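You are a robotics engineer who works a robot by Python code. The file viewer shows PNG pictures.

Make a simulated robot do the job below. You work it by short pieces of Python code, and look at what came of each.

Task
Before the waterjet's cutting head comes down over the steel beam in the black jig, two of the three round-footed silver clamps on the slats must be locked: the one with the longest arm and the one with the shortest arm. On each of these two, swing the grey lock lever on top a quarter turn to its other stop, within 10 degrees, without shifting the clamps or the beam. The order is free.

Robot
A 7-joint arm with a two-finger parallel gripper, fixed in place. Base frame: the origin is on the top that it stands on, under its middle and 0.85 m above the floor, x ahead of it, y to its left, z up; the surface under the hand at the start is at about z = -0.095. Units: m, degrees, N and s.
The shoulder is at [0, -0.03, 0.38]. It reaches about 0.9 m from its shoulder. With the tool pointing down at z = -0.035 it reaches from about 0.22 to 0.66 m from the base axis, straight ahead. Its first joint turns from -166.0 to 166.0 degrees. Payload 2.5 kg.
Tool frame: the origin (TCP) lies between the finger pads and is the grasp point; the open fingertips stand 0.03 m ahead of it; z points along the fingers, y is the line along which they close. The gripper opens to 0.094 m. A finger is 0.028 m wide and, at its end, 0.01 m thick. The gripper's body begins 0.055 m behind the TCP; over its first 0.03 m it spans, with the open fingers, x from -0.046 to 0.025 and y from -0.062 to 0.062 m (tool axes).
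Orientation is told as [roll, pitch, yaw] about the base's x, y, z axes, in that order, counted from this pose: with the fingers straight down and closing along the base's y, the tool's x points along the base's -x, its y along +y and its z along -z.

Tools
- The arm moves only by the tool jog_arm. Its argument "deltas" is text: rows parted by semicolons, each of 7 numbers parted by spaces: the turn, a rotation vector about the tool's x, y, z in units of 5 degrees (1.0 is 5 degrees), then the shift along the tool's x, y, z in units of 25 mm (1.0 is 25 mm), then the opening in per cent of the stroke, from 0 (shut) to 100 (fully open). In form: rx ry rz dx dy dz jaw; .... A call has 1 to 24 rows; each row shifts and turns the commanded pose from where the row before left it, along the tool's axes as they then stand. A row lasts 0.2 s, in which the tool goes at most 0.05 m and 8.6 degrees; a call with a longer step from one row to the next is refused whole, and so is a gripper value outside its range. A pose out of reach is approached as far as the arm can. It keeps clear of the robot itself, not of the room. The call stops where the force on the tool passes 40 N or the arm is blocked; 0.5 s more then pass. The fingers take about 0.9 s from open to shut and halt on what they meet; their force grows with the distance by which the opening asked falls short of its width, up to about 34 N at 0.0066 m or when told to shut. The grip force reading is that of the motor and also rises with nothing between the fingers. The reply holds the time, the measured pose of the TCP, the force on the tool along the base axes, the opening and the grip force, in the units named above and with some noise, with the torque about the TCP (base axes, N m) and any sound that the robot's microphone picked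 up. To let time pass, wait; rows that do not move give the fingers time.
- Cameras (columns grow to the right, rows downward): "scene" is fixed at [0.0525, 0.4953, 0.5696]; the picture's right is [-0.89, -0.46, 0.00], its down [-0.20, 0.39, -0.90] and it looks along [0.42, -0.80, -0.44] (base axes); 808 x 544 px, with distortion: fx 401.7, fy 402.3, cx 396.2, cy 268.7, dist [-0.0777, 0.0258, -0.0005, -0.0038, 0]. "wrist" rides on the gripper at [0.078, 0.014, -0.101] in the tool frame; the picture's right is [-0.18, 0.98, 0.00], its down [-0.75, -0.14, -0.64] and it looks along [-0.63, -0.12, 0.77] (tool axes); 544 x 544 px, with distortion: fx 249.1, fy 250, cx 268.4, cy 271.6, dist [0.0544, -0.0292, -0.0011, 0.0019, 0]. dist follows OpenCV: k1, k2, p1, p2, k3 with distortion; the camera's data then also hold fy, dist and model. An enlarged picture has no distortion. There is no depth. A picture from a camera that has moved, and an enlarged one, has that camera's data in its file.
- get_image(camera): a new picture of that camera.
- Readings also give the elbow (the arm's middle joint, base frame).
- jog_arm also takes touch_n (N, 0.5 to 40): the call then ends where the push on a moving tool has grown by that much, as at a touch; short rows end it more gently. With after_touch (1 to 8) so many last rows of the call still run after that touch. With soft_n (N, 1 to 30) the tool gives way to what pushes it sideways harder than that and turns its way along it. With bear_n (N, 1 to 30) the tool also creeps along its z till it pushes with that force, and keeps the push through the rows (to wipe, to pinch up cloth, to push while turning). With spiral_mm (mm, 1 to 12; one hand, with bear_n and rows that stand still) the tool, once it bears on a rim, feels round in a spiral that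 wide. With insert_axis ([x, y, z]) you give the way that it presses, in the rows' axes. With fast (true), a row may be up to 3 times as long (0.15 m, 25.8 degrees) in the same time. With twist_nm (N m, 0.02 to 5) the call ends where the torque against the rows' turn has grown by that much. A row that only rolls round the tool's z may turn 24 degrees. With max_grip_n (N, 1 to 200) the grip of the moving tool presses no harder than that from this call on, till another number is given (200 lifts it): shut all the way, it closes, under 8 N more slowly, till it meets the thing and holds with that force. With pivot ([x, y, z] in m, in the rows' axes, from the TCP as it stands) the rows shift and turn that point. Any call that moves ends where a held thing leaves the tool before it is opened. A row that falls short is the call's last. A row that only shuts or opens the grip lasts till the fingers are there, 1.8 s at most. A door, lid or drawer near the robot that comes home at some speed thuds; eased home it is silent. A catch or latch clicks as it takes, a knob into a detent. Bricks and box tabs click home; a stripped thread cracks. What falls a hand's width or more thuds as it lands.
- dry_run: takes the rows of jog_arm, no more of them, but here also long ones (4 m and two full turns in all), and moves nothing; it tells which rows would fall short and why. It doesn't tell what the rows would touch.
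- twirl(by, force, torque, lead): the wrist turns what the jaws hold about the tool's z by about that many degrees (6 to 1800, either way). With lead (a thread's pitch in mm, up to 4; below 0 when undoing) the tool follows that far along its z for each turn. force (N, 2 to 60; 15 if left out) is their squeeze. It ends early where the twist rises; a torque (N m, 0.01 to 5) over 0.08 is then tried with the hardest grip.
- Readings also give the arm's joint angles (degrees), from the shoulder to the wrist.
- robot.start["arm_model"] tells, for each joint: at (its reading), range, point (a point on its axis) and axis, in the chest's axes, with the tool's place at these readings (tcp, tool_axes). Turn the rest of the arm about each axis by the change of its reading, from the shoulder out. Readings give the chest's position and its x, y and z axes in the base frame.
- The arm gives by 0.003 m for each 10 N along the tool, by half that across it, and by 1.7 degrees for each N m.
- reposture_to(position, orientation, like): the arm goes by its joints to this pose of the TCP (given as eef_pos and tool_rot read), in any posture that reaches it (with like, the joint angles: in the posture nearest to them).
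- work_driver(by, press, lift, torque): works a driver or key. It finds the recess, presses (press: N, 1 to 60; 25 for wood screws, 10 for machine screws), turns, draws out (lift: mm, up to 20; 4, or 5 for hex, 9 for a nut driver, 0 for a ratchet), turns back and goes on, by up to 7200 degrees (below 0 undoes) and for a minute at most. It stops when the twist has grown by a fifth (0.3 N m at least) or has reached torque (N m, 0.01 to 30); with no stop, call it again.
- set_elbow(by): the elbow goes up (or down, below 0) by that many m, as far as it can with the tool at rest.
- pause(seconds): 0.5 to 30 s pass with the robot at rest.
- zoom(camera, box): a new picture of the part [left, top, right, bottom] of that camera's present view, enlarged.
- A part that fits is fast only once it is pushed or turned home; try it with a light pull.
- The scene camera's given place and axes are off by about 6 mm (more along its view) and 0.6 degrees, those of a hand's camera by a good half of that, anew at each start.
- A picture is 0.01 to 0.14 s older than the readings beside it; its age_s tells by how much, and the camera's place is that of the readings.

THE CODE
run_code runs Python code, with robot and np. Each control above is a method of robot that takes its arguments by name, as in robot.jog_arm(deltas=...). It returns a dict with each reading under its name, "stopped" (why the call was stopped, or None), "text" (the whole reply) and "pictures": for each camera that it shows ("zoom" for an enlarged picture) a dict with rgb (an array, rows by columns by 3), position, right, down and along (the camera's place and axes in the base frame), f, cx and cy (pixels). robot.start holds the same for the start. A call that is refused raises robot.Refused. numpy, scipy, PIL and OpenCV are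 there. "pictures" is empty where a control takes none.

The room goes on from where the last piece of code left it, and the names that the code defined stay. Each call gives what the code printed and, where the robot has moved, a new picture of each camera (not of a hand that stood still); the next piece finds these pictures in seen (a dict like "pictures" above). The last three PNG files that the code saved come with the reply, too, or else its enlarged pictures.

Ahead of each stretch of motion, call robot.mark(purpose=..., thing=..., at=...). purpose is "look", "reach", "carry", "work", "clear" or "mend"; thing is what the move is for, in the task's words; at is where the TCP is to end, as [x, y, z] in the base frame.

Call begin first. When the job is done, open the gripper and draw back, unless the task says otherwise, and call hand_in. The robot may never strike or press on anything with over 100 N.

Request:
begin()

```text
The code runs in /workdir/runs/start0.
clock: 0.0
eef_pos: [0.3263, -0.3875, 0.2827]
tool_rot: [0.0, 0.0, 0.0]
contact_force: [-0.3, 0.7, -0.4]
torque: [-0.02, -0.01, -0.03]
width: 0.0944
finger_force: 0.0
joint angles: [46.9, 30.6, -0.9, 101.4, 0.7, 48.0, -48.2]
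elbow: [0.1468, -0.1907, 0.6763]
chest position: [-0.0009, -0.0008, 0.3801]
chest axes: [[1.0, 0.0002, 0.0], [-0.0002, 1.0, 0.0], [0.0, 0.0, 1.0]]
at 0 s; pictures: scene, wrist
```

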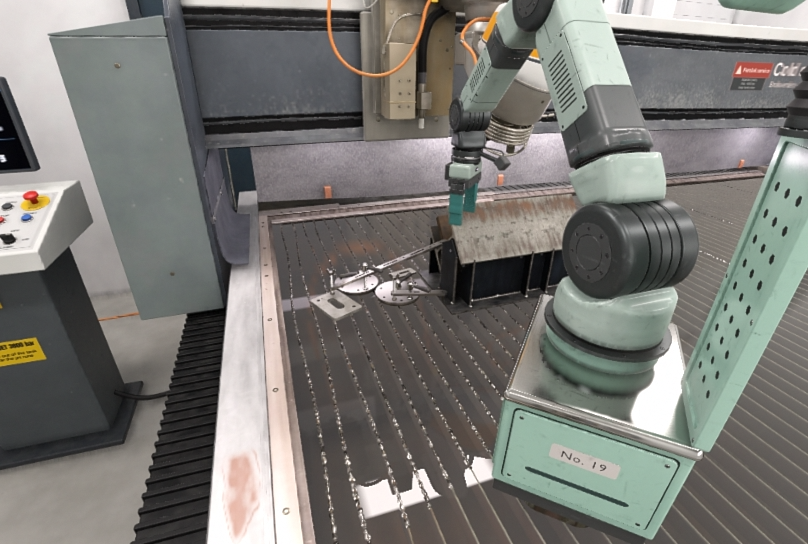

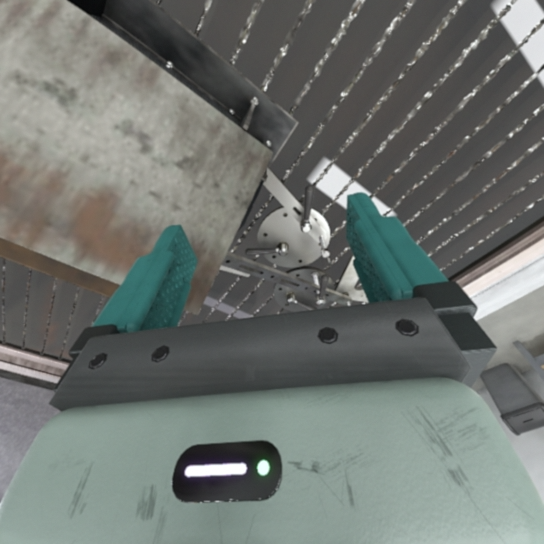

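```python
print(robot.start.keys())
print(robot.start.get('text'))
print(robot.start['arm_model'])
for k,v in robot.start['pictures'].items():
    print(k,{a:b for a,b in v.items() if a!='rgb'})
z1=robot.zoom(camera='scene',box=[295,220,475,341])
z2=robot.zoom(camera='wrist',box=[210,160,380,330])
print(z1['text'])
for z in (z1,z2):
    for k,v in z['pictures'].items():
        print(k,v['rgb'].shape,{a:b for a,b in v.items() if a!='rgb'})
```

```text
dict_keys(['stopped', 'text', 'clock', 'eef_pos', 'tool_rot', 'contact_force', 'torque', 'width', 'finger_force', 'joint angles', 'elbow', 'chest position', 'chest axes', 'pictures', 'arm_model'])
clock: 0.0
eef_pos: [0.3263, -0.3875, 0.2827]
tool_rot: [0.0, 0.0, 0.0]
contact_force: [-0.3, 0.7, -0.4]
torque: [-0.02, -0.01, -0.03]
width: 0.0944
finger_force: 0.0
joint angles: [46.9, 30.6, -0.9, 101.4, 0.7, 48.0, -48.2]
elbow: [0.1468, -0.1907, 0.6763]
chest position: [-0.0009, -0.0008, 0.3801]
chest axes: [[1.0, 0.0002, 0.0], [-0.0002, 1.0, 0.0], [0.0, 0.0, 1.0]]
{'at': [46.91, 30.61, -0.94, 101.42, 0.65, 47.97, -48.16], 'range': [[-164.0, 164.0], [-84.0, 118.0], [-147.0, 147.0], [2.0, 147.0], [-164.0, 164.0], [-115.0, 115.0], [-172.0, 172.0]], 'point': [[0.0, -0.03, -0.11], [0.0, -0.03, 0.0], [0.0382, -0.0708, 0.0944], [0.1487, -0.1898, 0.2958], [0.2171, -0.2655, 0.254], [0.3264, -0.3876, 0.1064], [0.3264, -0.3876, 0.0364]], 'axis': [[0.0, 0.0, -1.0], [0.7302, 0.6832, 0.0], [0.3479, -0.3718, 0.8607], [0.7398, 0.6728, -0.0084], [0.4956, -0.5533, -0.6695], [0.7449, 0.6672, 0.0001], [0.0, 0.0, -1.0]], 'slides': [False, False, False, False, False, False, False], 'tcp': [0.3264, -0.3876, -0.0986], 'tool_axes': [[-1.0, -0.0001, 0.0], [-0.0001, 1.0, 0.0], [0.0, 0.0, -1.0]]}
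scene {'position': array([0.0525, 0.4953, 0.5696]), 'right': array([-0.8855, -0.4647,  0.    ]), 'down': array([-0.2047,  0.3899, -0.8978]), 'along': array([ 0.4172, -0.795 , -0.4404]), 'f': 401.7, 'cx': 396.2, 'cy': 268.7, 'fy': 402.3, 'dist': array([-0.0777,  0.0258, -0.0005, -0.0038,  0.    ]), 'model': 'radial', 'age_s': 0.127}
wrist {'position': array([ 0.2492, -0.3729,  0.3817]), 'right': array([1.842e-01, 9.829e-01, 9.000e-04]), 'down': array([ 0.7528, -0.1416,  0.6428]), 'along': array([ 0.6319, -0.1177, -0.7661]), 'f': 249.1, 'cx': 268.4, 'cy': 271.6, 'fy': 250.0, 'dist': array([ 0.0544, -0.0292, -0.0011,  0.0019,  0.    ]), 'model': 'radial', 'age_s': 0.13}
4.46 times; it has an f, cx and cy of its own
zoom (545, 808, 3) {'position': array([0.0525, 0.4953, 0.5696]), 'right': array([-0.8855, -0.4647,  0.    ]), 'down': array([-0.2047,  0.3899, -0.8978]), 'along': array([ 0.4172, -0.795 , -0.4404]), 'f': 1792.5, 'cx': 453.4, 'cy': 219.2, 'age_s': 0.127}
zoom (544, 544, 3) {'position': array([ 0.2492, -0.3729,  0.3817]), 'right': array([1.842e-01, 9.829e-01, 9.000e-04]), 'down': array([ 0.7528, -0.1416,  0.6428]), 'along': array([ 0.6319, -0.1177, -0.7661]), 'f': 804.6, 'cx': 188.0, 'cy': 355.7, 'age_s': 0.13}
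at 0 s; pictures: 002_zoom.png, 003_zoom.png
```

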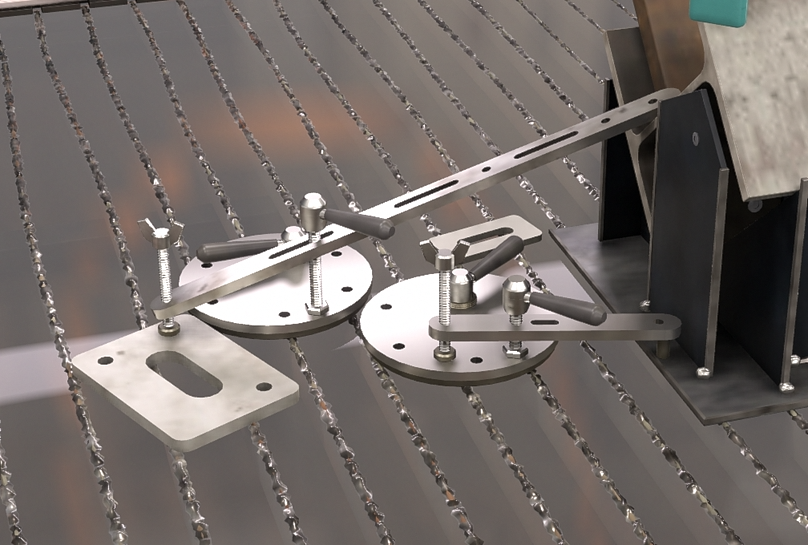

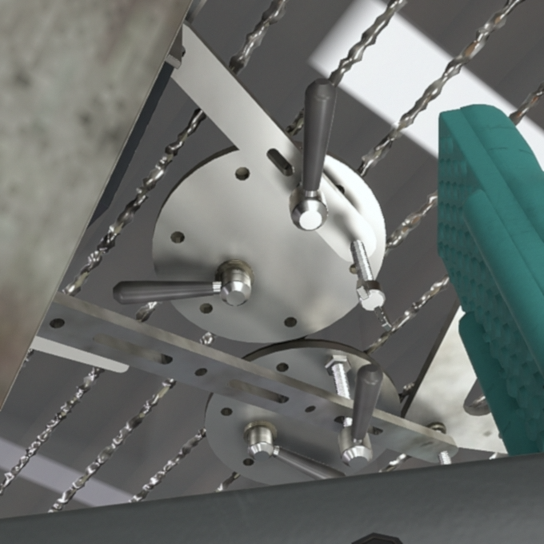

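```python
Z={}
Z['s1']=z1['pictures']['zoom'];Z['w1']=z2['pictures']['zoom']
a=robot.zoom(camera='scene',box=[400,150,808,424])
b=robot.zoom(camera='scene',box=[250,170,600,406])
c=robot.zoom(camera='wrist',box=[0,0,400,400])
```

```text
at 0 s; pictures: 004_zoom.png, 005_zoom.png, 006_zoom.png
```

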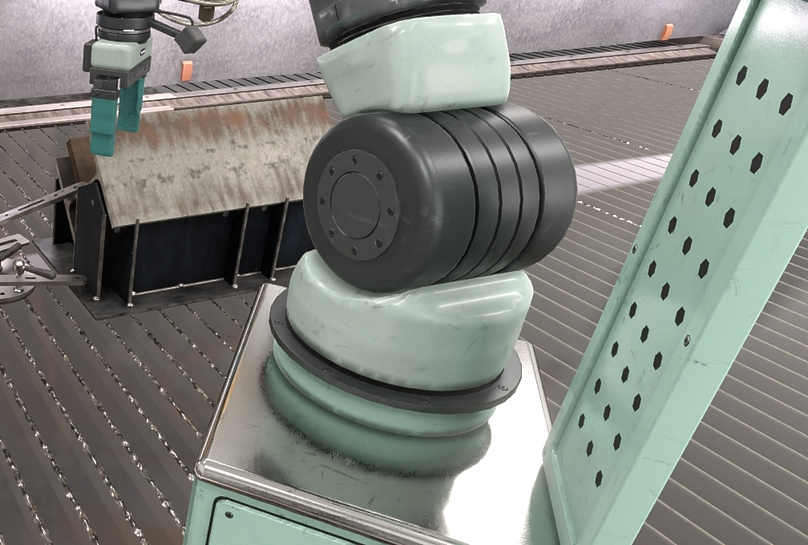

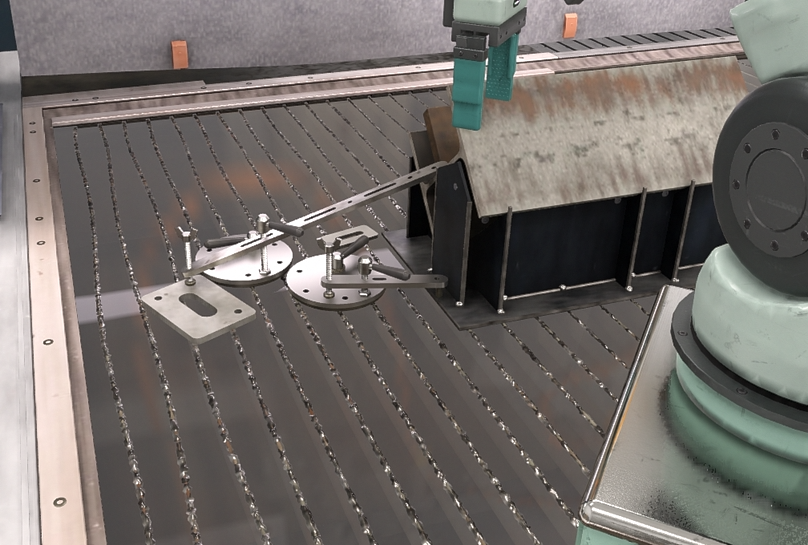

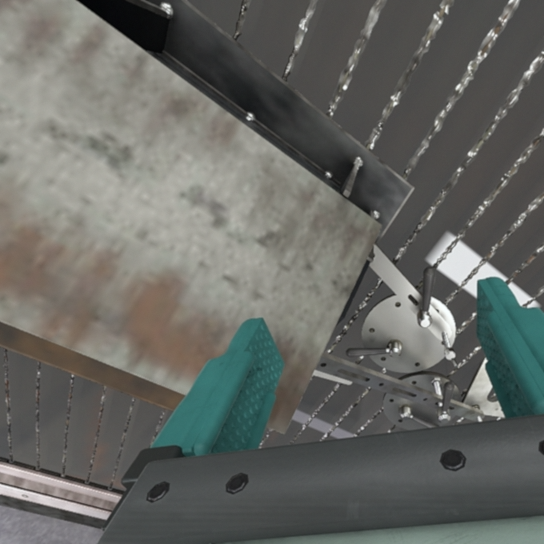

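```python
import cv2
from scipy.spatial.transform import Rotation as Rot
from PIL import Image
def ray(c,u,v):
    if 'dist' in c and c['dist'] is not None:
        K=np.array([[c['f'],0,c['cx']],[0,c.get('fy',c['f']),c['cy']],[0,0,1]])
        x,y=cv2.undistortPoints(np.array([[[u,v]]],float),K,np.array(c['dist']))[0,0]
    else:
        x=(u-c['cx'])/c['f'];y=(v-c['cy'])/c['f']
    d=c['along']+x*c['right']+y*c['down']
    return np.array(c['position']),d/np.linalg.norm(d)
def onz(c,u,v,z):
    p,d=ray(c,u,v);return p+d*(z-p[2])/d[2]
def tri(*obs):
    A=np.zeros((3,3));b=np.zeros(3);rs=[]
    for c,u,v in obs:
        p,d=ray(c,u,v);M=np.eye(3)-np.outer(d,d);A+=M;b+=M@p;rs.append((p,M))
    X=np.linalg.solve(A,b)
    return X,[round(float(np.linalg.norm(M@(X-p))),4) for p,M in rs]
def proj(c,X):
    q=np.array(X)-c['position'];P=np.array([q@c['right'],q@c['down'],q@c['along']])
    if 'dist' in c and c['dist'] is not None:
        K=np.array([[c['f'],0,c['cx']],[0,c.get('fy',c['f']),c['cy']],[0,0,1]])
        return cv2.projectPoints(P[None],np.zeros(3),np.zeros(3),K,np.array(c['dist']))[0][0,0]
    return np.array([c['cx']+c['f']*P[0]/P[2],c['cy']+c['f']*P[1]/P[2]])
np.set_printoptions(precision=4,suppress=True)
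s,w=Z['s1'],Z['w1']
for n,a_,b_ in [('A hub top',(516,281),(313,216)),('A tip',(600,316),(320,88)),('A lowhub',(461,273),(236,296)),('A lowtip',(517,243),(120,292)),('A wing',(445,253),(373,301)),
  ('B hub top',(312,197),(358,459)),('B tip',(388,231),(371,372)),('B lowhub',(292,231),(260,455)),('B arm hole',(655,100),(57,323))]:
    print(n,*tri((s,*a_),(w,*b_)))
S=robot.start['pictures']['scene']
for n,uv in [('jig corner',(450,313)),('jig r',(545,298)),('beam top l',(450,205))]:
    print(n,onz(S,*uv,-0.095))
bz=b['pictures']['zoom'];cz=c['pictures']['zoom']
print('beam near low corner',tri((bz,478,216),(cz,381,225)))
print('jig corner',tri((bz,461,328),(cz,414,187)))
```

```text
A hub top [ 0.448  -0.3505  0.0665] [0.0073, 0.0073]
A tip [ 0.3903 -0.3423  0.0632] [0.0067, 0.0067]
A lowhub [ 0.5071 -0.3932  0.0369] [0.0074, 0.0074]
A lowtip [ 0.4965 -0.4541  0.033 ] [0.0081, 0.0081]
A wing [ 0.4851 -0.3288  0.0859] [0.0066, 0.0066]
B hub top [ 0.5846 -0.3419  0.0931] [0.0075, 0.0075]
B tip [ 0.5257 -0.3321  0.0892] [0.0065, 0.0065]
B lowhub [ 0.6365 -0.3971  0.0334] [0.0077, 0.0077]
B arm hole [ 0.411  -0.4499  0.1575] [0.0001, 0.0001]
jig corner [ 0.3918 -0.5077 -0.095 ]
jig r [ 0.1429 -0.7387 -0.095 ]
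beam top l [ 0.7904 -1.5578 -0.095 ]
beam near low corner (array([ 0.3216, -0.3795,  0.1387]), [0.0088, 0.0088])
jig corner (array([ 0.323 , -0.3456,  0.0126]), [0.0062, 0.0062])
at 0 s; pictures: none, as the robot has not moved
```

```python
def ortho(c,z,xr=(-0.8,1.0),yr=(-1.4,0.4),res=0.002):
    xs=np.arange(xr[1],xr[0],-res);ys=np.arange(yr[1],yr[0],-res)
    X,Y=np.meshgrid(xs,ys,indexing='ij')
    P=np.stack([X,Y,np.full_like(X,z)],-1)-c['position']
    a=P@c['right'];b=P@c['down'];d=P@c['along']
    ok=d>0.02;d=np.where(ok,d,1);x=a/d;y=b/d
    if 'dist' in c:
        k1,k2,p1,p2,k3=c['dist'];r2=x*x+y*y;ok&=r2<2.6
        f=1+k1*r2+k2*r2*r2
        x,y=x*f+2*p1*x*y+p2*(r2+2*x*x),y*f+p1*(r2+2*y*y)+2*p2*x*y
    u=np.where(ok,c['cx']+c['f']*x,-10).astype(np.float32);v=np.where(ok,c['cy']+c.get('fy',c['f'])*y,-10).astype(np.float32)
    return cv2.remap(np.ascontiguousarray(c['rgb']),u,v,cv2.INTER_CUBIC)
W0=robot.start['pictures']['wrist']
o1=ortho(S,0.005);o2=ortho(W0,0.005)
for o in (o1,o2):
    for x in np.arange(-0.6,1.0,0.2):
        r=int((1.0-x)/0.002);cv2.line(o,(0,r),(900,r),(255,255,0),1);cv2.putText(o,'x%.1f'%x,(0,r-2),0,0.4,(255,0,0),1)
    for y in np.arange(-1.2,0.4,0.2):
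        r=int((0.4-y)/0.002);cv2.line(o,(r,0),(r,900),(255,255,0),1);cv2.putText(o,'y%.1f'%y,(r,12),0,0.4,(255,0,0),1)
Image.fromarray(o1).save('o1.png');Image.fromarray(o2).save('o2.png')
h=robot.zoom(camera='scene',box=[380,0,680,202])['pictures']['zoom']
Image.fromarray(h['rgb']).save('h.png')
```

```text
at 0 s; pictures: o1.png, o2.png, h.png
```

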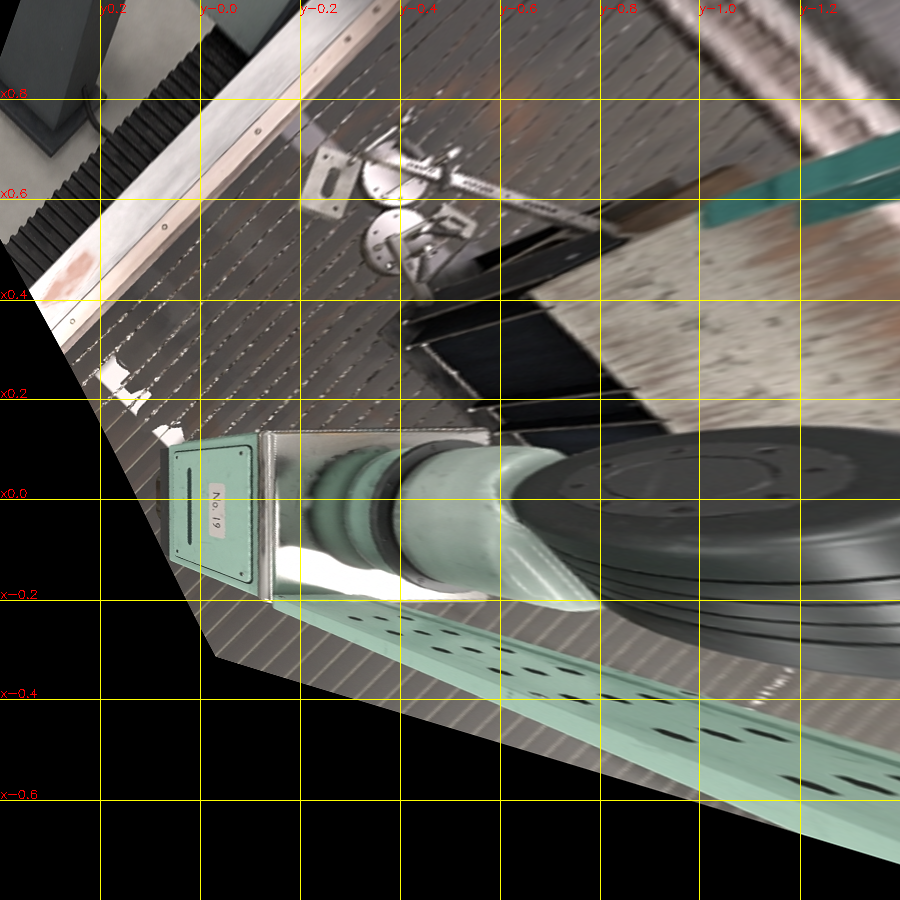

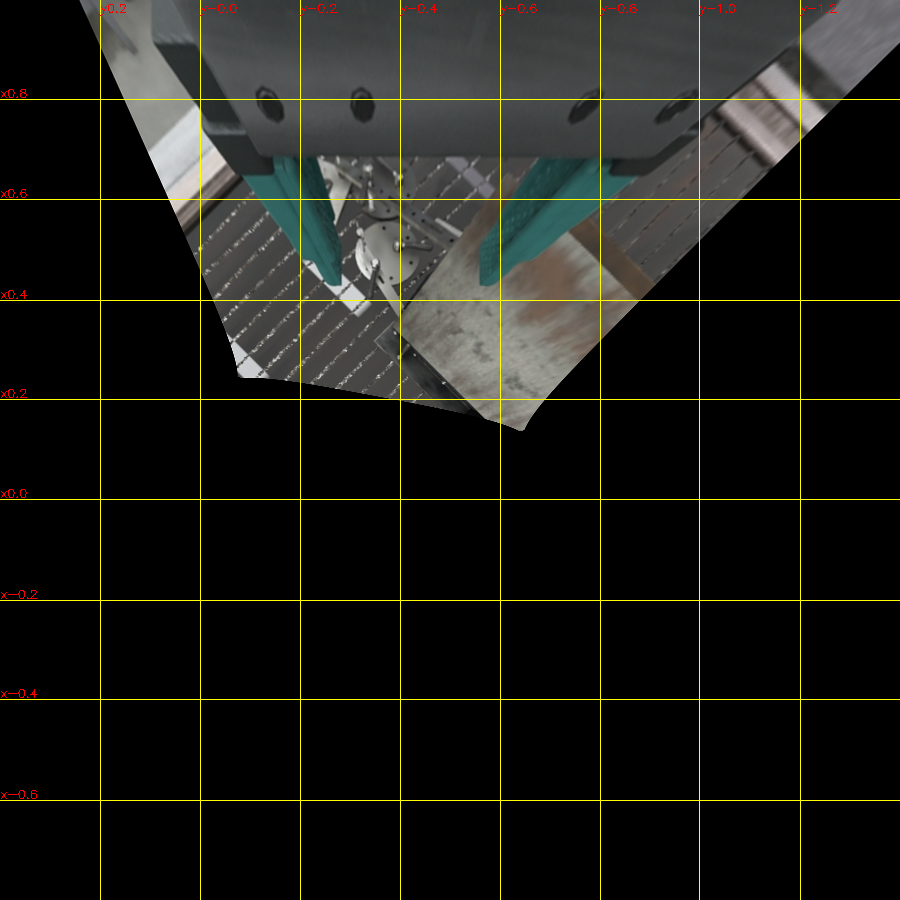

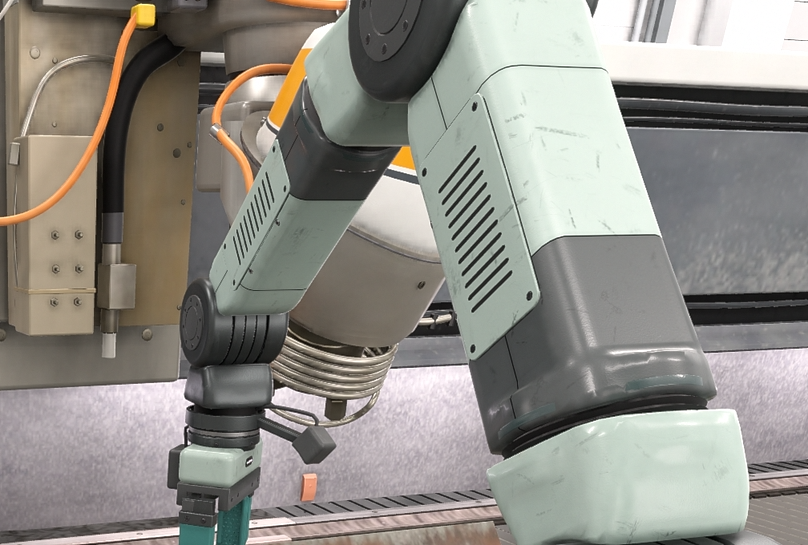

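```python
from scipy.spatial.transform import Slerp
print('ridge near',tri((bz,452,93),(cz,285,430)))
for z in (0.22,0.24,0.26): print(z,onz(bz,738,58,z),onz(bz,520,84,z),onz(cz,0,322,z),onz(cz,285,430,z))
R0=np.diag([-1.,1,-1])
def Rt(rpy): return Rot.from_euler('xyz',rpy,degrees=True).as_matrix()@R0
state={'p':np.array(robot.start['eef_pos']),'R':Rt(robot.start['tool_rot']),'jaw':100.}
def upd(r):
    state['p']=np.array(r['eef_pos']);state['R']=Rt(r['tool_rot']);return r
def rows_from(poses,p=None,R=None):
    p=state['p'] if p is None else p;R=state['R'] if R is None else R;out=[]
    for q,Q,j in poses:
        rv=Rot.from_matrix(R.T@Q).as_rotvec(degrees=True)/5;d=R.T@(np.array(q)-p)/0.025
        out.append(' '.join('%.4f'%x for x in [*rv,*d])+' %.1f'%j);p=np.array(q);R=Q
    return '; '.join(out)
def path(p1,R1,jaw=None,via=None,n=None,vmax=0.04,wmax=7.5):
    p0,Ra,j0=state['p'],state['R'],state['jaw'];p1=np.array(p1,float);jaw=j0 if jaw is None else jaw
    C=[p0]+[np.array(v,float) for v in (via or [])]+[p1]
    def bez(t):
        c=C
        while len(c)>1:c=[(1-t)*a+t*b for a,b in zip(c,c[1:])]
        return c[0]
    sl=Slerp([0,1],Rot.from_matrix([Ra,R1]))
    for m in range(n or 2,25):
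        w_=np.minimum(1,np.minimum(np.arange(1,m+1),np.arange(m,0,-1))/3.);ts=np.cumsum(w_)/w_.sum();ts[-1]=1
        P=[bez(t) for t in ts];ang=np.degrees(Rot.from_matrix(Ra.T@R1).magnitude())
        if np.linalg.norm(np.diff([p0]+P,axis=0),axis=1).max()<=vmax and ang*w_.max()/w_.sum()<=wmax:break
    return [(q,sl(t).as_matrix(),j0+(jaw-j0)*t) for q,t in zip(P,ts)]
def wcam(p,R):
    c={k:W0[k] for k in ('f','fy','cx','cy','dist')};Rs=Rt(robot.start['tool_rot'])
    c['position']=np.array(p)+R@Rs.T@(W0['position']-np.array(robot.start['eef_pos']))
    for k in('right','down','along'):c[k]=R@Rs.T@W0[k]
    return c
pL=[0.07,-0.48,0.32];RL=Rt([0,-18,-85])
c_=wcam(pL,RL);print(c_['position'],c_['along'])
for X in [(-0.1,-0.75,0),(-0.25,-0.8,0),(0,-0.5,0),(-0.15,-0.5,0),(-0.1,-0.95,0),(0.05,-0.9,0)]:print(X,proj(c_,X))
rows=rows_from(path(pL,RL));print(len(rows.split(';')))
print(robot.dry_run(deltas=rows)['text'])
```

```text
ridge near (array([ 0.3962, -0.459 ,  0.247 ]), [0.0031, 0.0031])
0.22 [ 0.1275 -0.8881  0.22  ] [ 0.3652 -0.6229  0.22  ] [ 0.3022 -0.6003  0.22  ] [ 0.4202 -0.4746  0.22  ]
0.24 [ 0.1232 -0.8089  0.24  ] [ 0.3473 -0.5589  0.24  ] [ 0.2957 -0.5722  0.24  ] [ 0.3991 -0.462   0.24  ]
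0.26 [ 0.1189 -0.7298  0.26  ] [ 0.3294 -0.495   0.26  ] [ 0.2891 -0.544   0.26  ] [ 0.3779 -0.4495  0.26  ]
[ 0.0755 -0.3752  0.3903] [-0.0442 -0.8448 -0.5333]
(-0.1, -0.75, 0) [191.3326 217.3228]
(-0.25, -0.8, 0) [134.7635 239.3114]
(0, -0.5, 0) [199.0184  64.1826]
(-0.15, -0.5, 0) [83.1874 79.9929]
(-0.1, -0.95, 0) [216.446  268.2802]
(0.05, -0.9, 0) [267.8634 252.4178]
14
every row is in reach
at 0 s; pictures: scene, wrist
```

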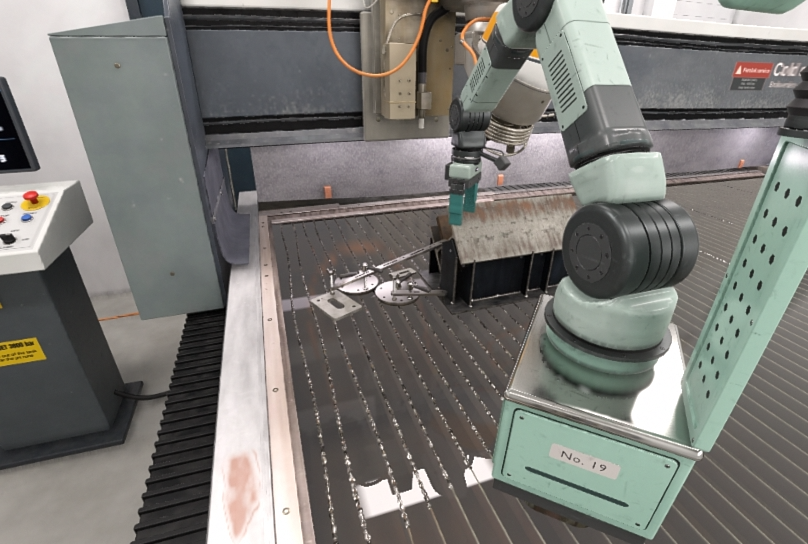

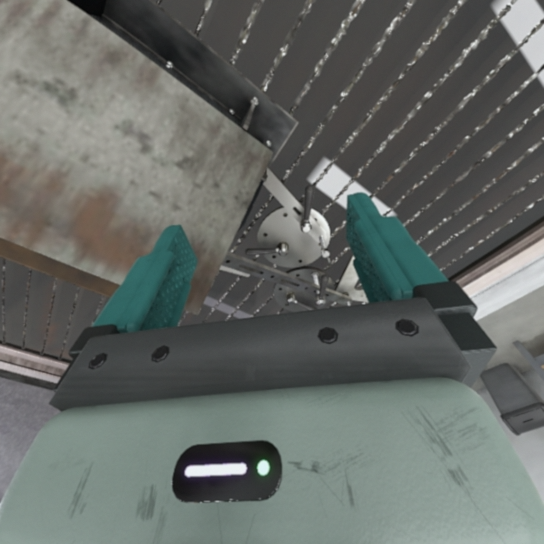

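```python
pL=[0.07,-0.49,0.32];RL=Rt([0,-18,-90])
robot.mark(purpose='look',thing='the third round-footed silver clamp, to compare its arm',at=pL)
r=upd(robot.jog_arm(deltas=rows_from(path(pL,RL))));print(r['text'])
```

```text
clock: 3.4
eef_pos: [0.0691, -0.491, 0.3178]
tool_rot: [0.0, -18.1, -90.0]
contact_force: [-0.2, -0.5, 1.1]
torque: [-0.06, 0.0, 0.01]
width: 0.0944
finger_force: 0.0
joint angles: [56.4, 19.8, -28.3, 117.3, 14.4, 27.8, -3.4]
elbow: [0.0708, -0.169, 0.7131]
joints allow a turn about the tool's z of: [220.0, -240.0]
chest position: [-0.0009, -0.0008, 0.3801]
chest axes: [[1.0, 0.0, 0.0], [0.0, 1.0, 0.0], [0.0, 0.0, 1.0]]
at 3 s; pictures: scene, wrist
```

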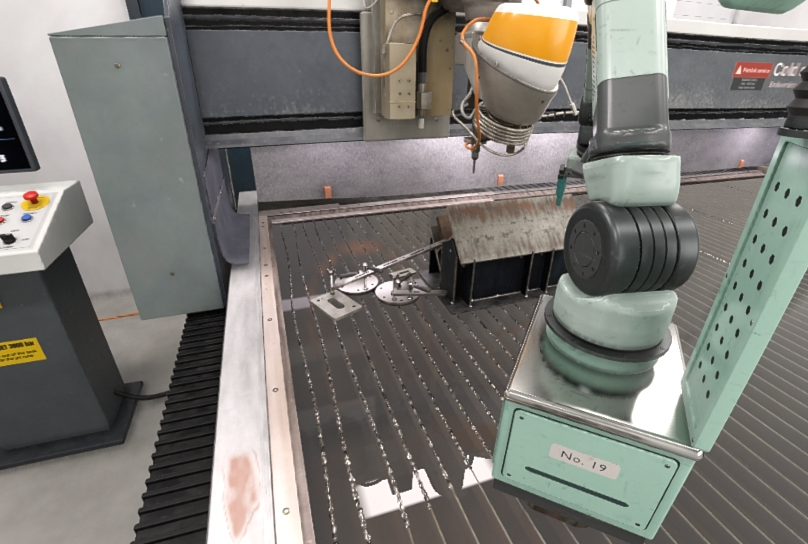

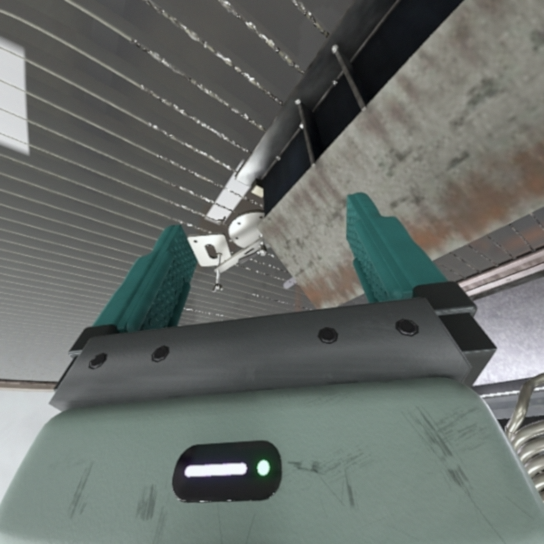

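```python
W1=seen['wrist']
Z['w2']=robot.zoom(camera='wrist',box=[180,180,300,300])['pictures']['zoom']
Z['s2']=robot.zoom(camera='scene',box=[315,230,450,321])['pictures']['zoom']
```

```text
at 3 s; pictures: 012_zoom.png, 013_zoom.png
```

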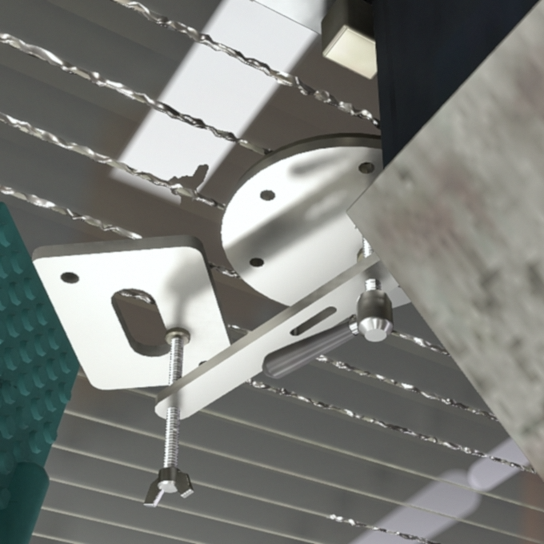

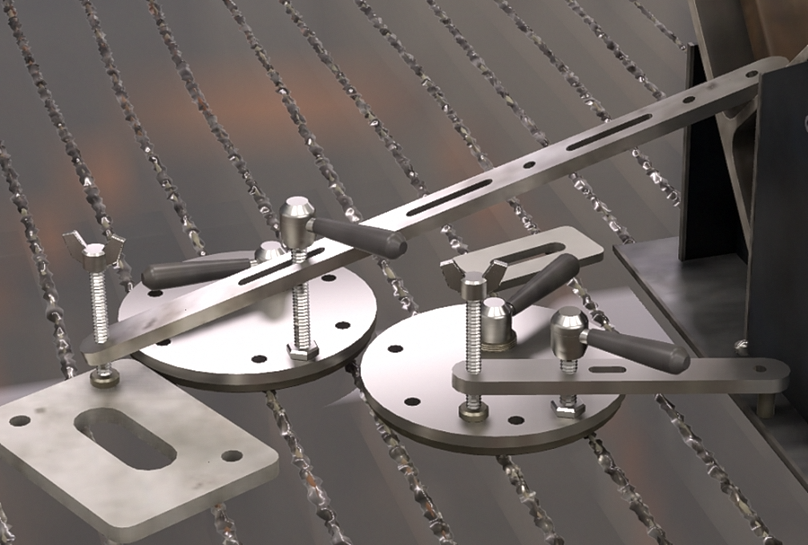

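```python
w2=Z['w2'];s2=Z['s2']
def above(c,u,v,xy):
    p,d=ray(c,u,v);t=(np.array(xy[:2])-p[:2])@d[:2]/(d[:2]@d[:2]);return p+t*d
jf=onz(w2,177,335,0.012);print('C jack foot',jf)
ja=above(w2,173,407,jf);print('C arm at jack',ja,'wing',above(w2,168,487,jf))
for uv in [(222,228),(340,146),(290,307),(267,195),(256,262),(367,168)]:print(uv,onz(w2,*uv,0.01))
for z in (0.05,0.06,0.07,0.08,0.09,0.1):
    print(z,'tail',onz(w2,160,415,z),'vis end',onz(w2,400,288,z),'hubtop',onz(w2,376,332,z))
print('beam far low corner',onz(w2,347,212,0.139),'ridge',onz(W1,318,309,0.247), 'jig corner',onz(W1,236,176,0.012))
print('A',onz(s2,453,372,0.04),onz(s2,789,368,0.04),np.linalg.norm(onz(s2,453,372,0.04)-onz(s2,789,368,0.04)))
bt=tri((s2,84,345),(w,457,447));bn=tri((s2,753,73),(w,57,323));print('B',bt,bn)
print(tri((s2,689,99),(w,57,323)),tri((s2,530,165),(w,201,372)))
```

```text
C jack foot [-0.1067 -0.8685  0.012 ]
C arm at jack [-0.1066 -0.8686  0.0595] wing [-0.1067 -0.8685  0.108 ]
(222, 228) [-0.0566 -0.7922  0.01  ]
(340, 146) [ 0.0122 -0.7517  0.01  ]
(290, 307) [-0.0404 -0.862   0.01  ]
(267, 195) [-0.0287 -0.7749  0.01  ]
(256, 262) [-0.0476 -0.8212  0.01  ]
(367, 168) [ 0.0215 -0.7683  0.01  ]
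0.05 tail [-0.1216 -0.8883  0.05  ] vis end [ 0.0274 -0.8105  0.05  ] hubtop [ 0.0093 -0.8425  0.05  ]
0.06 tail [-0.1156 -0.8735  0.06  ] vis end [ 0.029 -0.798  0.06 ] hubtop [ 0.0115 -0.8291  0.06  ]
0.07 tail [-0.1096 -0.8587  0.07  ] vis end [ 0.0306 -0.7855  0.07  ] hubtop [ 0.0137 -0.8156  0.07  ]
0.08 tail [-0.1036 -0.844   0.08  ] vis end [ 0.0323 -0.773   0.08  ] hubtop [ 0.0158 -0.8022  0.08  ]
0.09 tail [-0.0976 -0.8292  0.09  ] vis end [ 0.0339 -0.7605  0.09  ] hubtop [ 0.018  -0.7888  0.09  ]
0.1 tail [-0.0915 -0.8144  0.1   ] vis end [ 0.0356 -0.748   0.1   ] hubtop [ 0.0202 -0.7753  0.1   ]
beam far low corner [ 0.0321 -0.6563  0.139 ] ridge [ 0.1038 -0.7311  0.247 ] jig corner [-0.0011 -0.6582  0.012 ]
A [ 0.5006 -0.3276  0.04  ] [ 0.3686 -0.401   0.04  ] 0.1510605859591258
B (array([ 0.6566, -0.2725,  0.032 ]), [0.0095, 0.0095]) (array([ 0.4117, -0.4501,  0.1568]), [0.0003, 0.0003])
(array([ 0.4403, -0.4603,  0.1295]), [0.0075, 0.0075]) (array([ 0.4996, -0.412 ,  0.1025]), [0.007, 0.007])
at 3 s; pictures: none, as the robot has not moved
```

```python
Z['fl']=robot.zoom(camera='wrist',box=[130,205,221,296])['pictures']['zoom']
Z['fr']=robot.zoom(camera='wrist',box=[325,175,416,266])['pictures']['zoom']
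rr=robot.zoom(camera='wrist',box=[50,50,500,500]);Z['fa']=rr['pictures']['zoom']
poseL=(state['p'].copy(),state['R'].copy())
def totool(c,pose):
    p,R=pose;d=dict(c);d['position']=R.T@(c['position']-p)
    for k in('right','down','along'):d[k]=R.T@c[k]
    return d
t=totool(Z['fl'],poseL);print({k:t[k] for k in('position','right','down','along')})
for k,sg in(('fl',-1),('fr',1)):
    t=totool(Z[k],poseL)
    for x in(-0.014,-0.007,0,0.007,0.014):print(k,x,proj(t,[x,sg*0.0472,0.03]),proj(t,[x,sg*0.0572,0.03]))
```

```text
{'position': array([ 0.0784,  0.0142, -0.1024]), 'right': array([-0.1836,  0.983 , -0.0003]), 'down': array([-0.7529, -0.1408, -0.6429]), 'along': array([-0.6319, -0.1178,  0.766 ])}
fl -0.014 [436.1016 335.2701] [351.1092 348.2729]
fl -0.007 [413.6188 284.918 ] [326.4928 298.6341]
fl 0 [389.8787 231.7499] [300.5098 246.2397]
fl 0.007 [364.7726 175.5228] [273.0432 190.8538]
fl 0.014 [338.1793 115.9647] [243.9623 132.2124]
fr -0.014 [141.338  380.5863] [240.9103 365.3531]
fr -0.007 [142.4873 322.3276] [244.9989 306.1895]
fr 0 [143.7058 260.5643] [249.3354 243.4381]
fr 0.007 [144.9999 194.9704] [253.9432 176.7624]
fr 0.014 [146.3767 125.178 ] [258.8484 105.7823]
at 3 s; pictures: 014_zoom.png, 015_zoom.png, 016_zoom.png
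```

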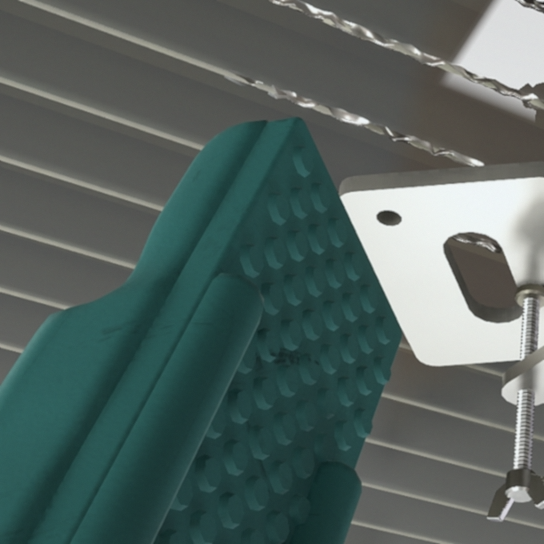

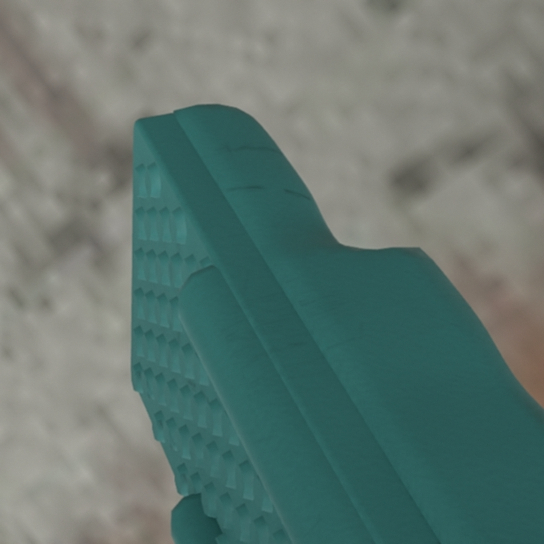

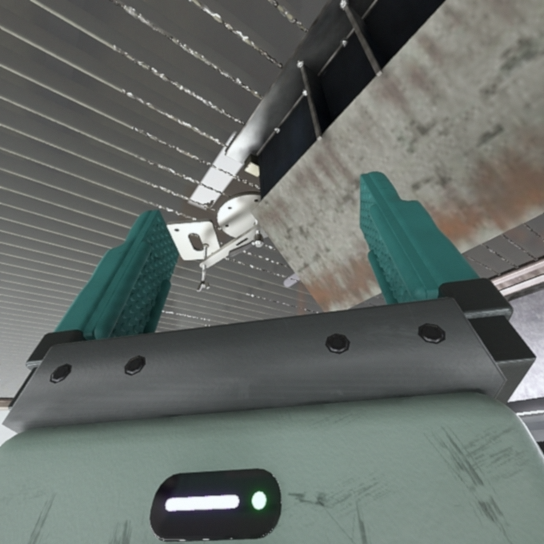

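```python
print('wrist only: corner',onz(cz,381,225,0.139),'ridge',onz(cz,285,430,0.247),'hubA',onz(w,313,216,0.0665),'tipA',onz(w,320,88,0.061),'hubB',onz(w,358,459,0.093),'tipB',onz(w,371,372,0.088))
pH=[0.424,-0.338,0.155];RH=Rt([0,0,-8])
ps=path(pH,RH,jaw=38,via=[[0.30,-0.34,0.34],[0.43,-0.32,0.31]])
pts=np.array([[x,y,z] for x in(-0.046,0.025) for y in(-0.062,0.062) for z in(-0.055,-0.12)]+[[x,y,0.03] for x in(-.014,.014) for y in(-.057,.057)]+[[0.078+a,0.014+b_,-0.101+c__] for a in(-.02,.035) for b_ in(-.025,.025) for c__ in(-.03,.02)])
def beamdist(X):
    e=(X[:,0]+X[:,1]+0.058)/2**.5; d=(X[:,0]-X[:,1]-0.701)/2**.5
    top=np.maximum.reduce([((X[:,2]-0.139)-d)/2**.5,-d,X[:,2]-0.25])
    return np.maximum(e,top)
print(len(ps),[round(beamdist(q+pts@Q.T).min(),3) for q,Q,j in ps])
print(robot.dry_run(deltas=rows_from(ps))['text'])
```

```text
wrist only: corner [ 0.3126 -0.3811  0.139 ] ridge [ 0.3917 -0.4576  0.247 ] hubA [ 0.4395 -0.3515  0.0665] tipA [ 0.3839 -0.3432  0.061 ] hubB [ 0.5734 -0.3426  0.093 ] tipB [ 0.518  -0.3327  0.088 ]
21 [np.float64(0.139), np.float64(0.137), np.float64(0.133), np.float64(0.129), np.float64(0.124), np.float64(0.118), np.float64(0.112), np.float64(0.105), np.float64(0.098), np.float64(0.09), np.float64(0.089), np.float64(0.073), np.float64(0.057), np.float64(0.04), np.float64(0.037), np.float64(0.037), np.float64(0.042), np.float64(0.046), np.float64(0.038), np.float64(0.038), np.float64(0.037)]
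every row is in reach
at 3 s; pictures: scene, wrist
```

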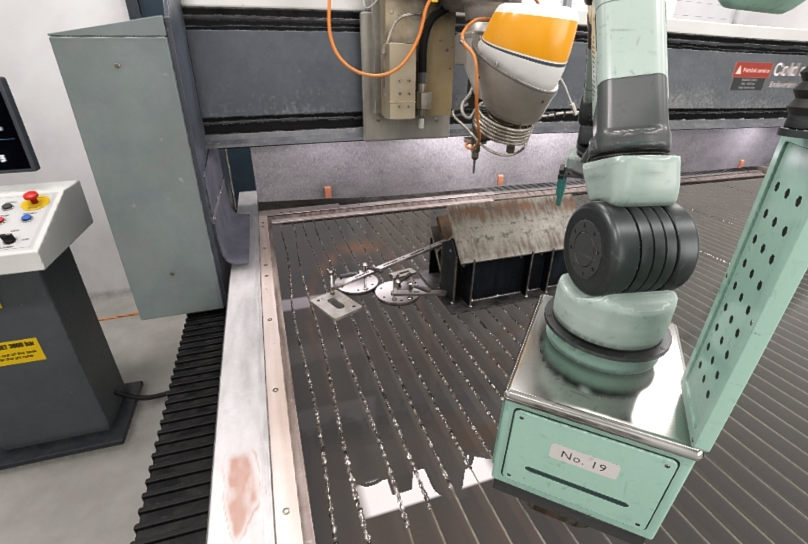

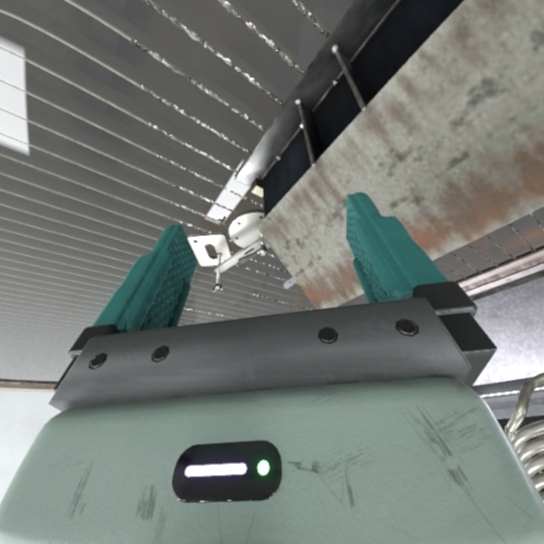

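```python
pH=[0.418,-0.338,0.155]
ps=path(pH,RH,jaw=60,via=[[0.30,-0.32,0.34],[0.425,-0.31,0.31]])
robot.mark(purpose='reach',thing='grey lock lever on top of the clamp with the shortest arm',at=pH)
r=upd(robot.jog_arm(deltas=rows_from(ps)));state['jaw']=60;print(r['text'])
rr=robot.zoom(camera='wrist',box=[180,110,380,310]);Z['w3']=rr['pictures']['zoom'];print(rr['text'])
pose3=(state['p'].copy(),state['R'].copy())
Z['s3']=robot.zoom(camera='scene',box=[320,170,520,305])['pictures']['zoom']
```

```text
clock: 8.3
eef_pos: [0.4203, -0.3354, 0.1567]
tool_rot: [0.1, 0.1, -8.1]
contact_force: [0.4, 0.5, 0.2]
torque: [-0.02, 0.04, 0.04]
width: 0.0571
finger_force: 0.1
joint angles: [35.9, 47.8, -0.4, 95.4, 0.8, 36.9, -28.5]
elbow: [0.2397, -0.2029, 0.6002]
joints allow a turn about the tool's z of: [250.0, -190.0]
chest position: [-0.0009, -0.0008, 0.3801]
chest axes: [[1.0, 0.0, 0.0], [0.0, 1.0, 0.0], [0.0, 0.0, 1.0]]
2.75 times; it has an f, cx and cy of its own
at 8 s; pictures: scene, wrist, 020_zoom.png, 021_zoom.png
```

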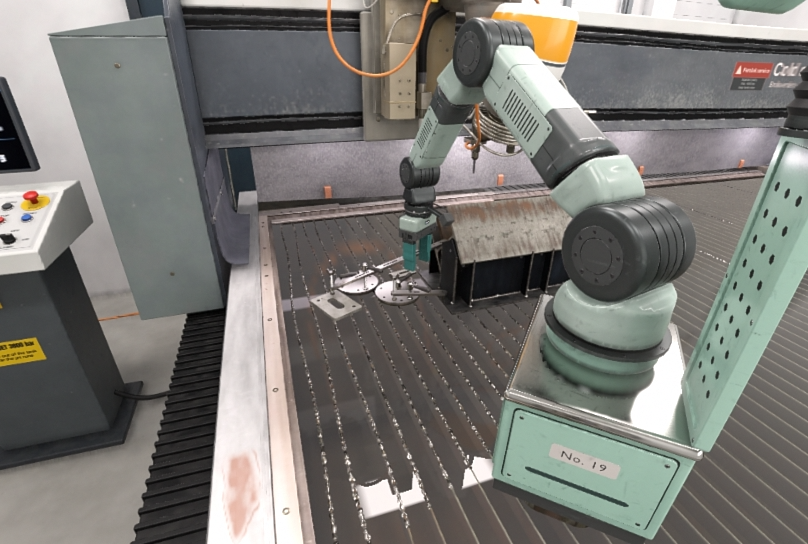

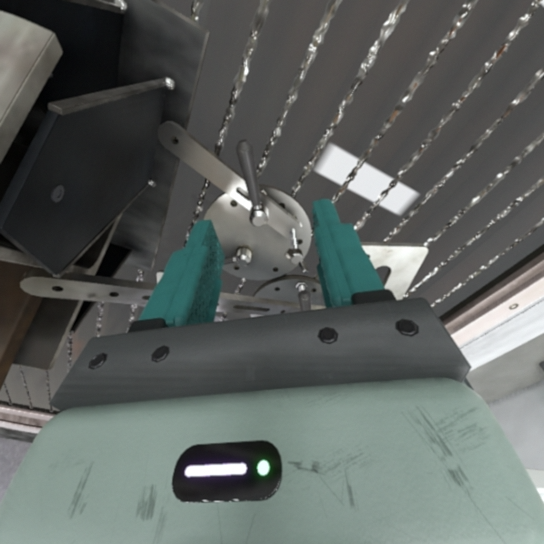

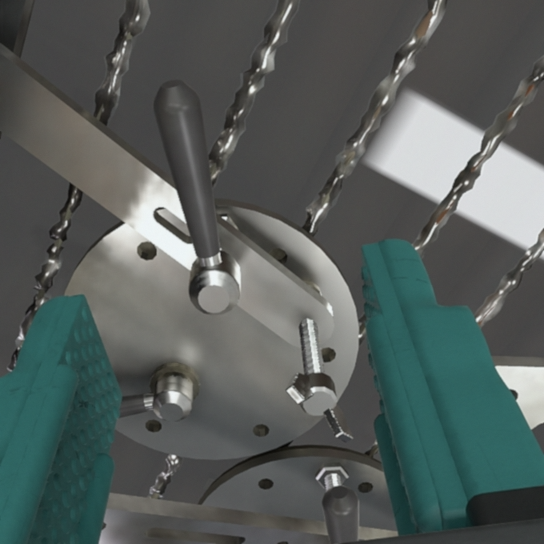

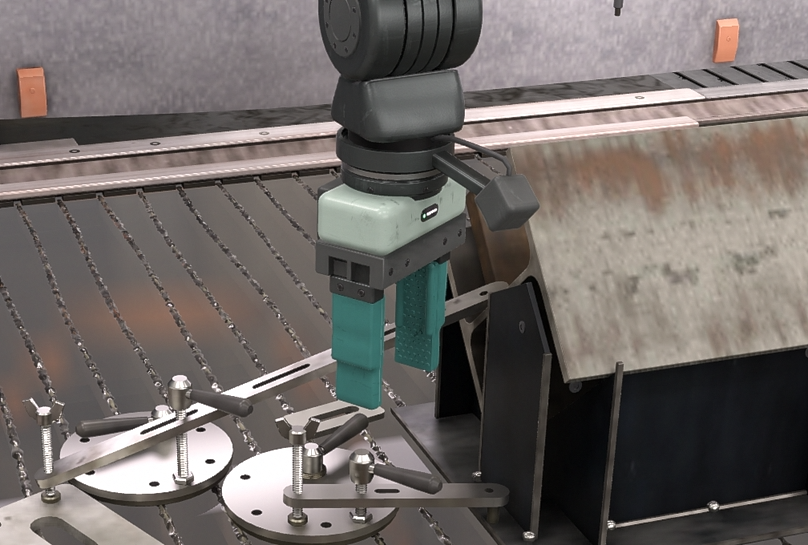

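```python
W3=seen['wrist']
rr=robot.zoom(camera='wrist',box=[195,128,305,238]);Z['w4']=rr['pictures']['zoom'];print(rr.keys())
Z['s4']=robot.zoom(camera='scene',box=[325,222,460,313])['pictures']['zoom']
Z['w5']=robot.zoom(camera='wrist',box=[10,90,250,330])['pictures']['zoom']
for k in('w3','w4','w5'):print(Z[k]['position'],Z[k]['along'])
def show(c,name,box=None,sc=2,marks=[]):
    im=np.ascontiguousarray(c['rgb']);x0,y0,x1,y1=box or (0,0,im.shape[1],im.shape[0])
    o=cv2.resize(im[y0:y1,x0:x1],None,fx=sc,fy=sc,interpolation=cv2.INTER_CUBIC)
    for u,v in marks:cv2.drawMarker(o,(int(round((u-x0+.5)*sc-.5)),int(round((v-y0+.5)*sc-.5))),(255,0,0),cv2.MARKER_CROSS,10,1)
    Image.fromarray(o).save(name)
```

```text
dict_keys(['stopped', 'text', '4.97 times; it has an f, cx and cy of its own', 'pictures'])
[ 0.3464 -0.3108  0.2574] [ 0.6086 -0.2057 -0.7663]
[ 0.3464 -0.3108  0.2574] [ 0.6086 -0.2057 -0.7663]
[ 0.3464 -0.3108  0.2574] [ 0.6086 -0.2057 -0.7663]
at 8 s; pictures: 023_zoom.png, 024_zoom.png, 025_zoom.png
```

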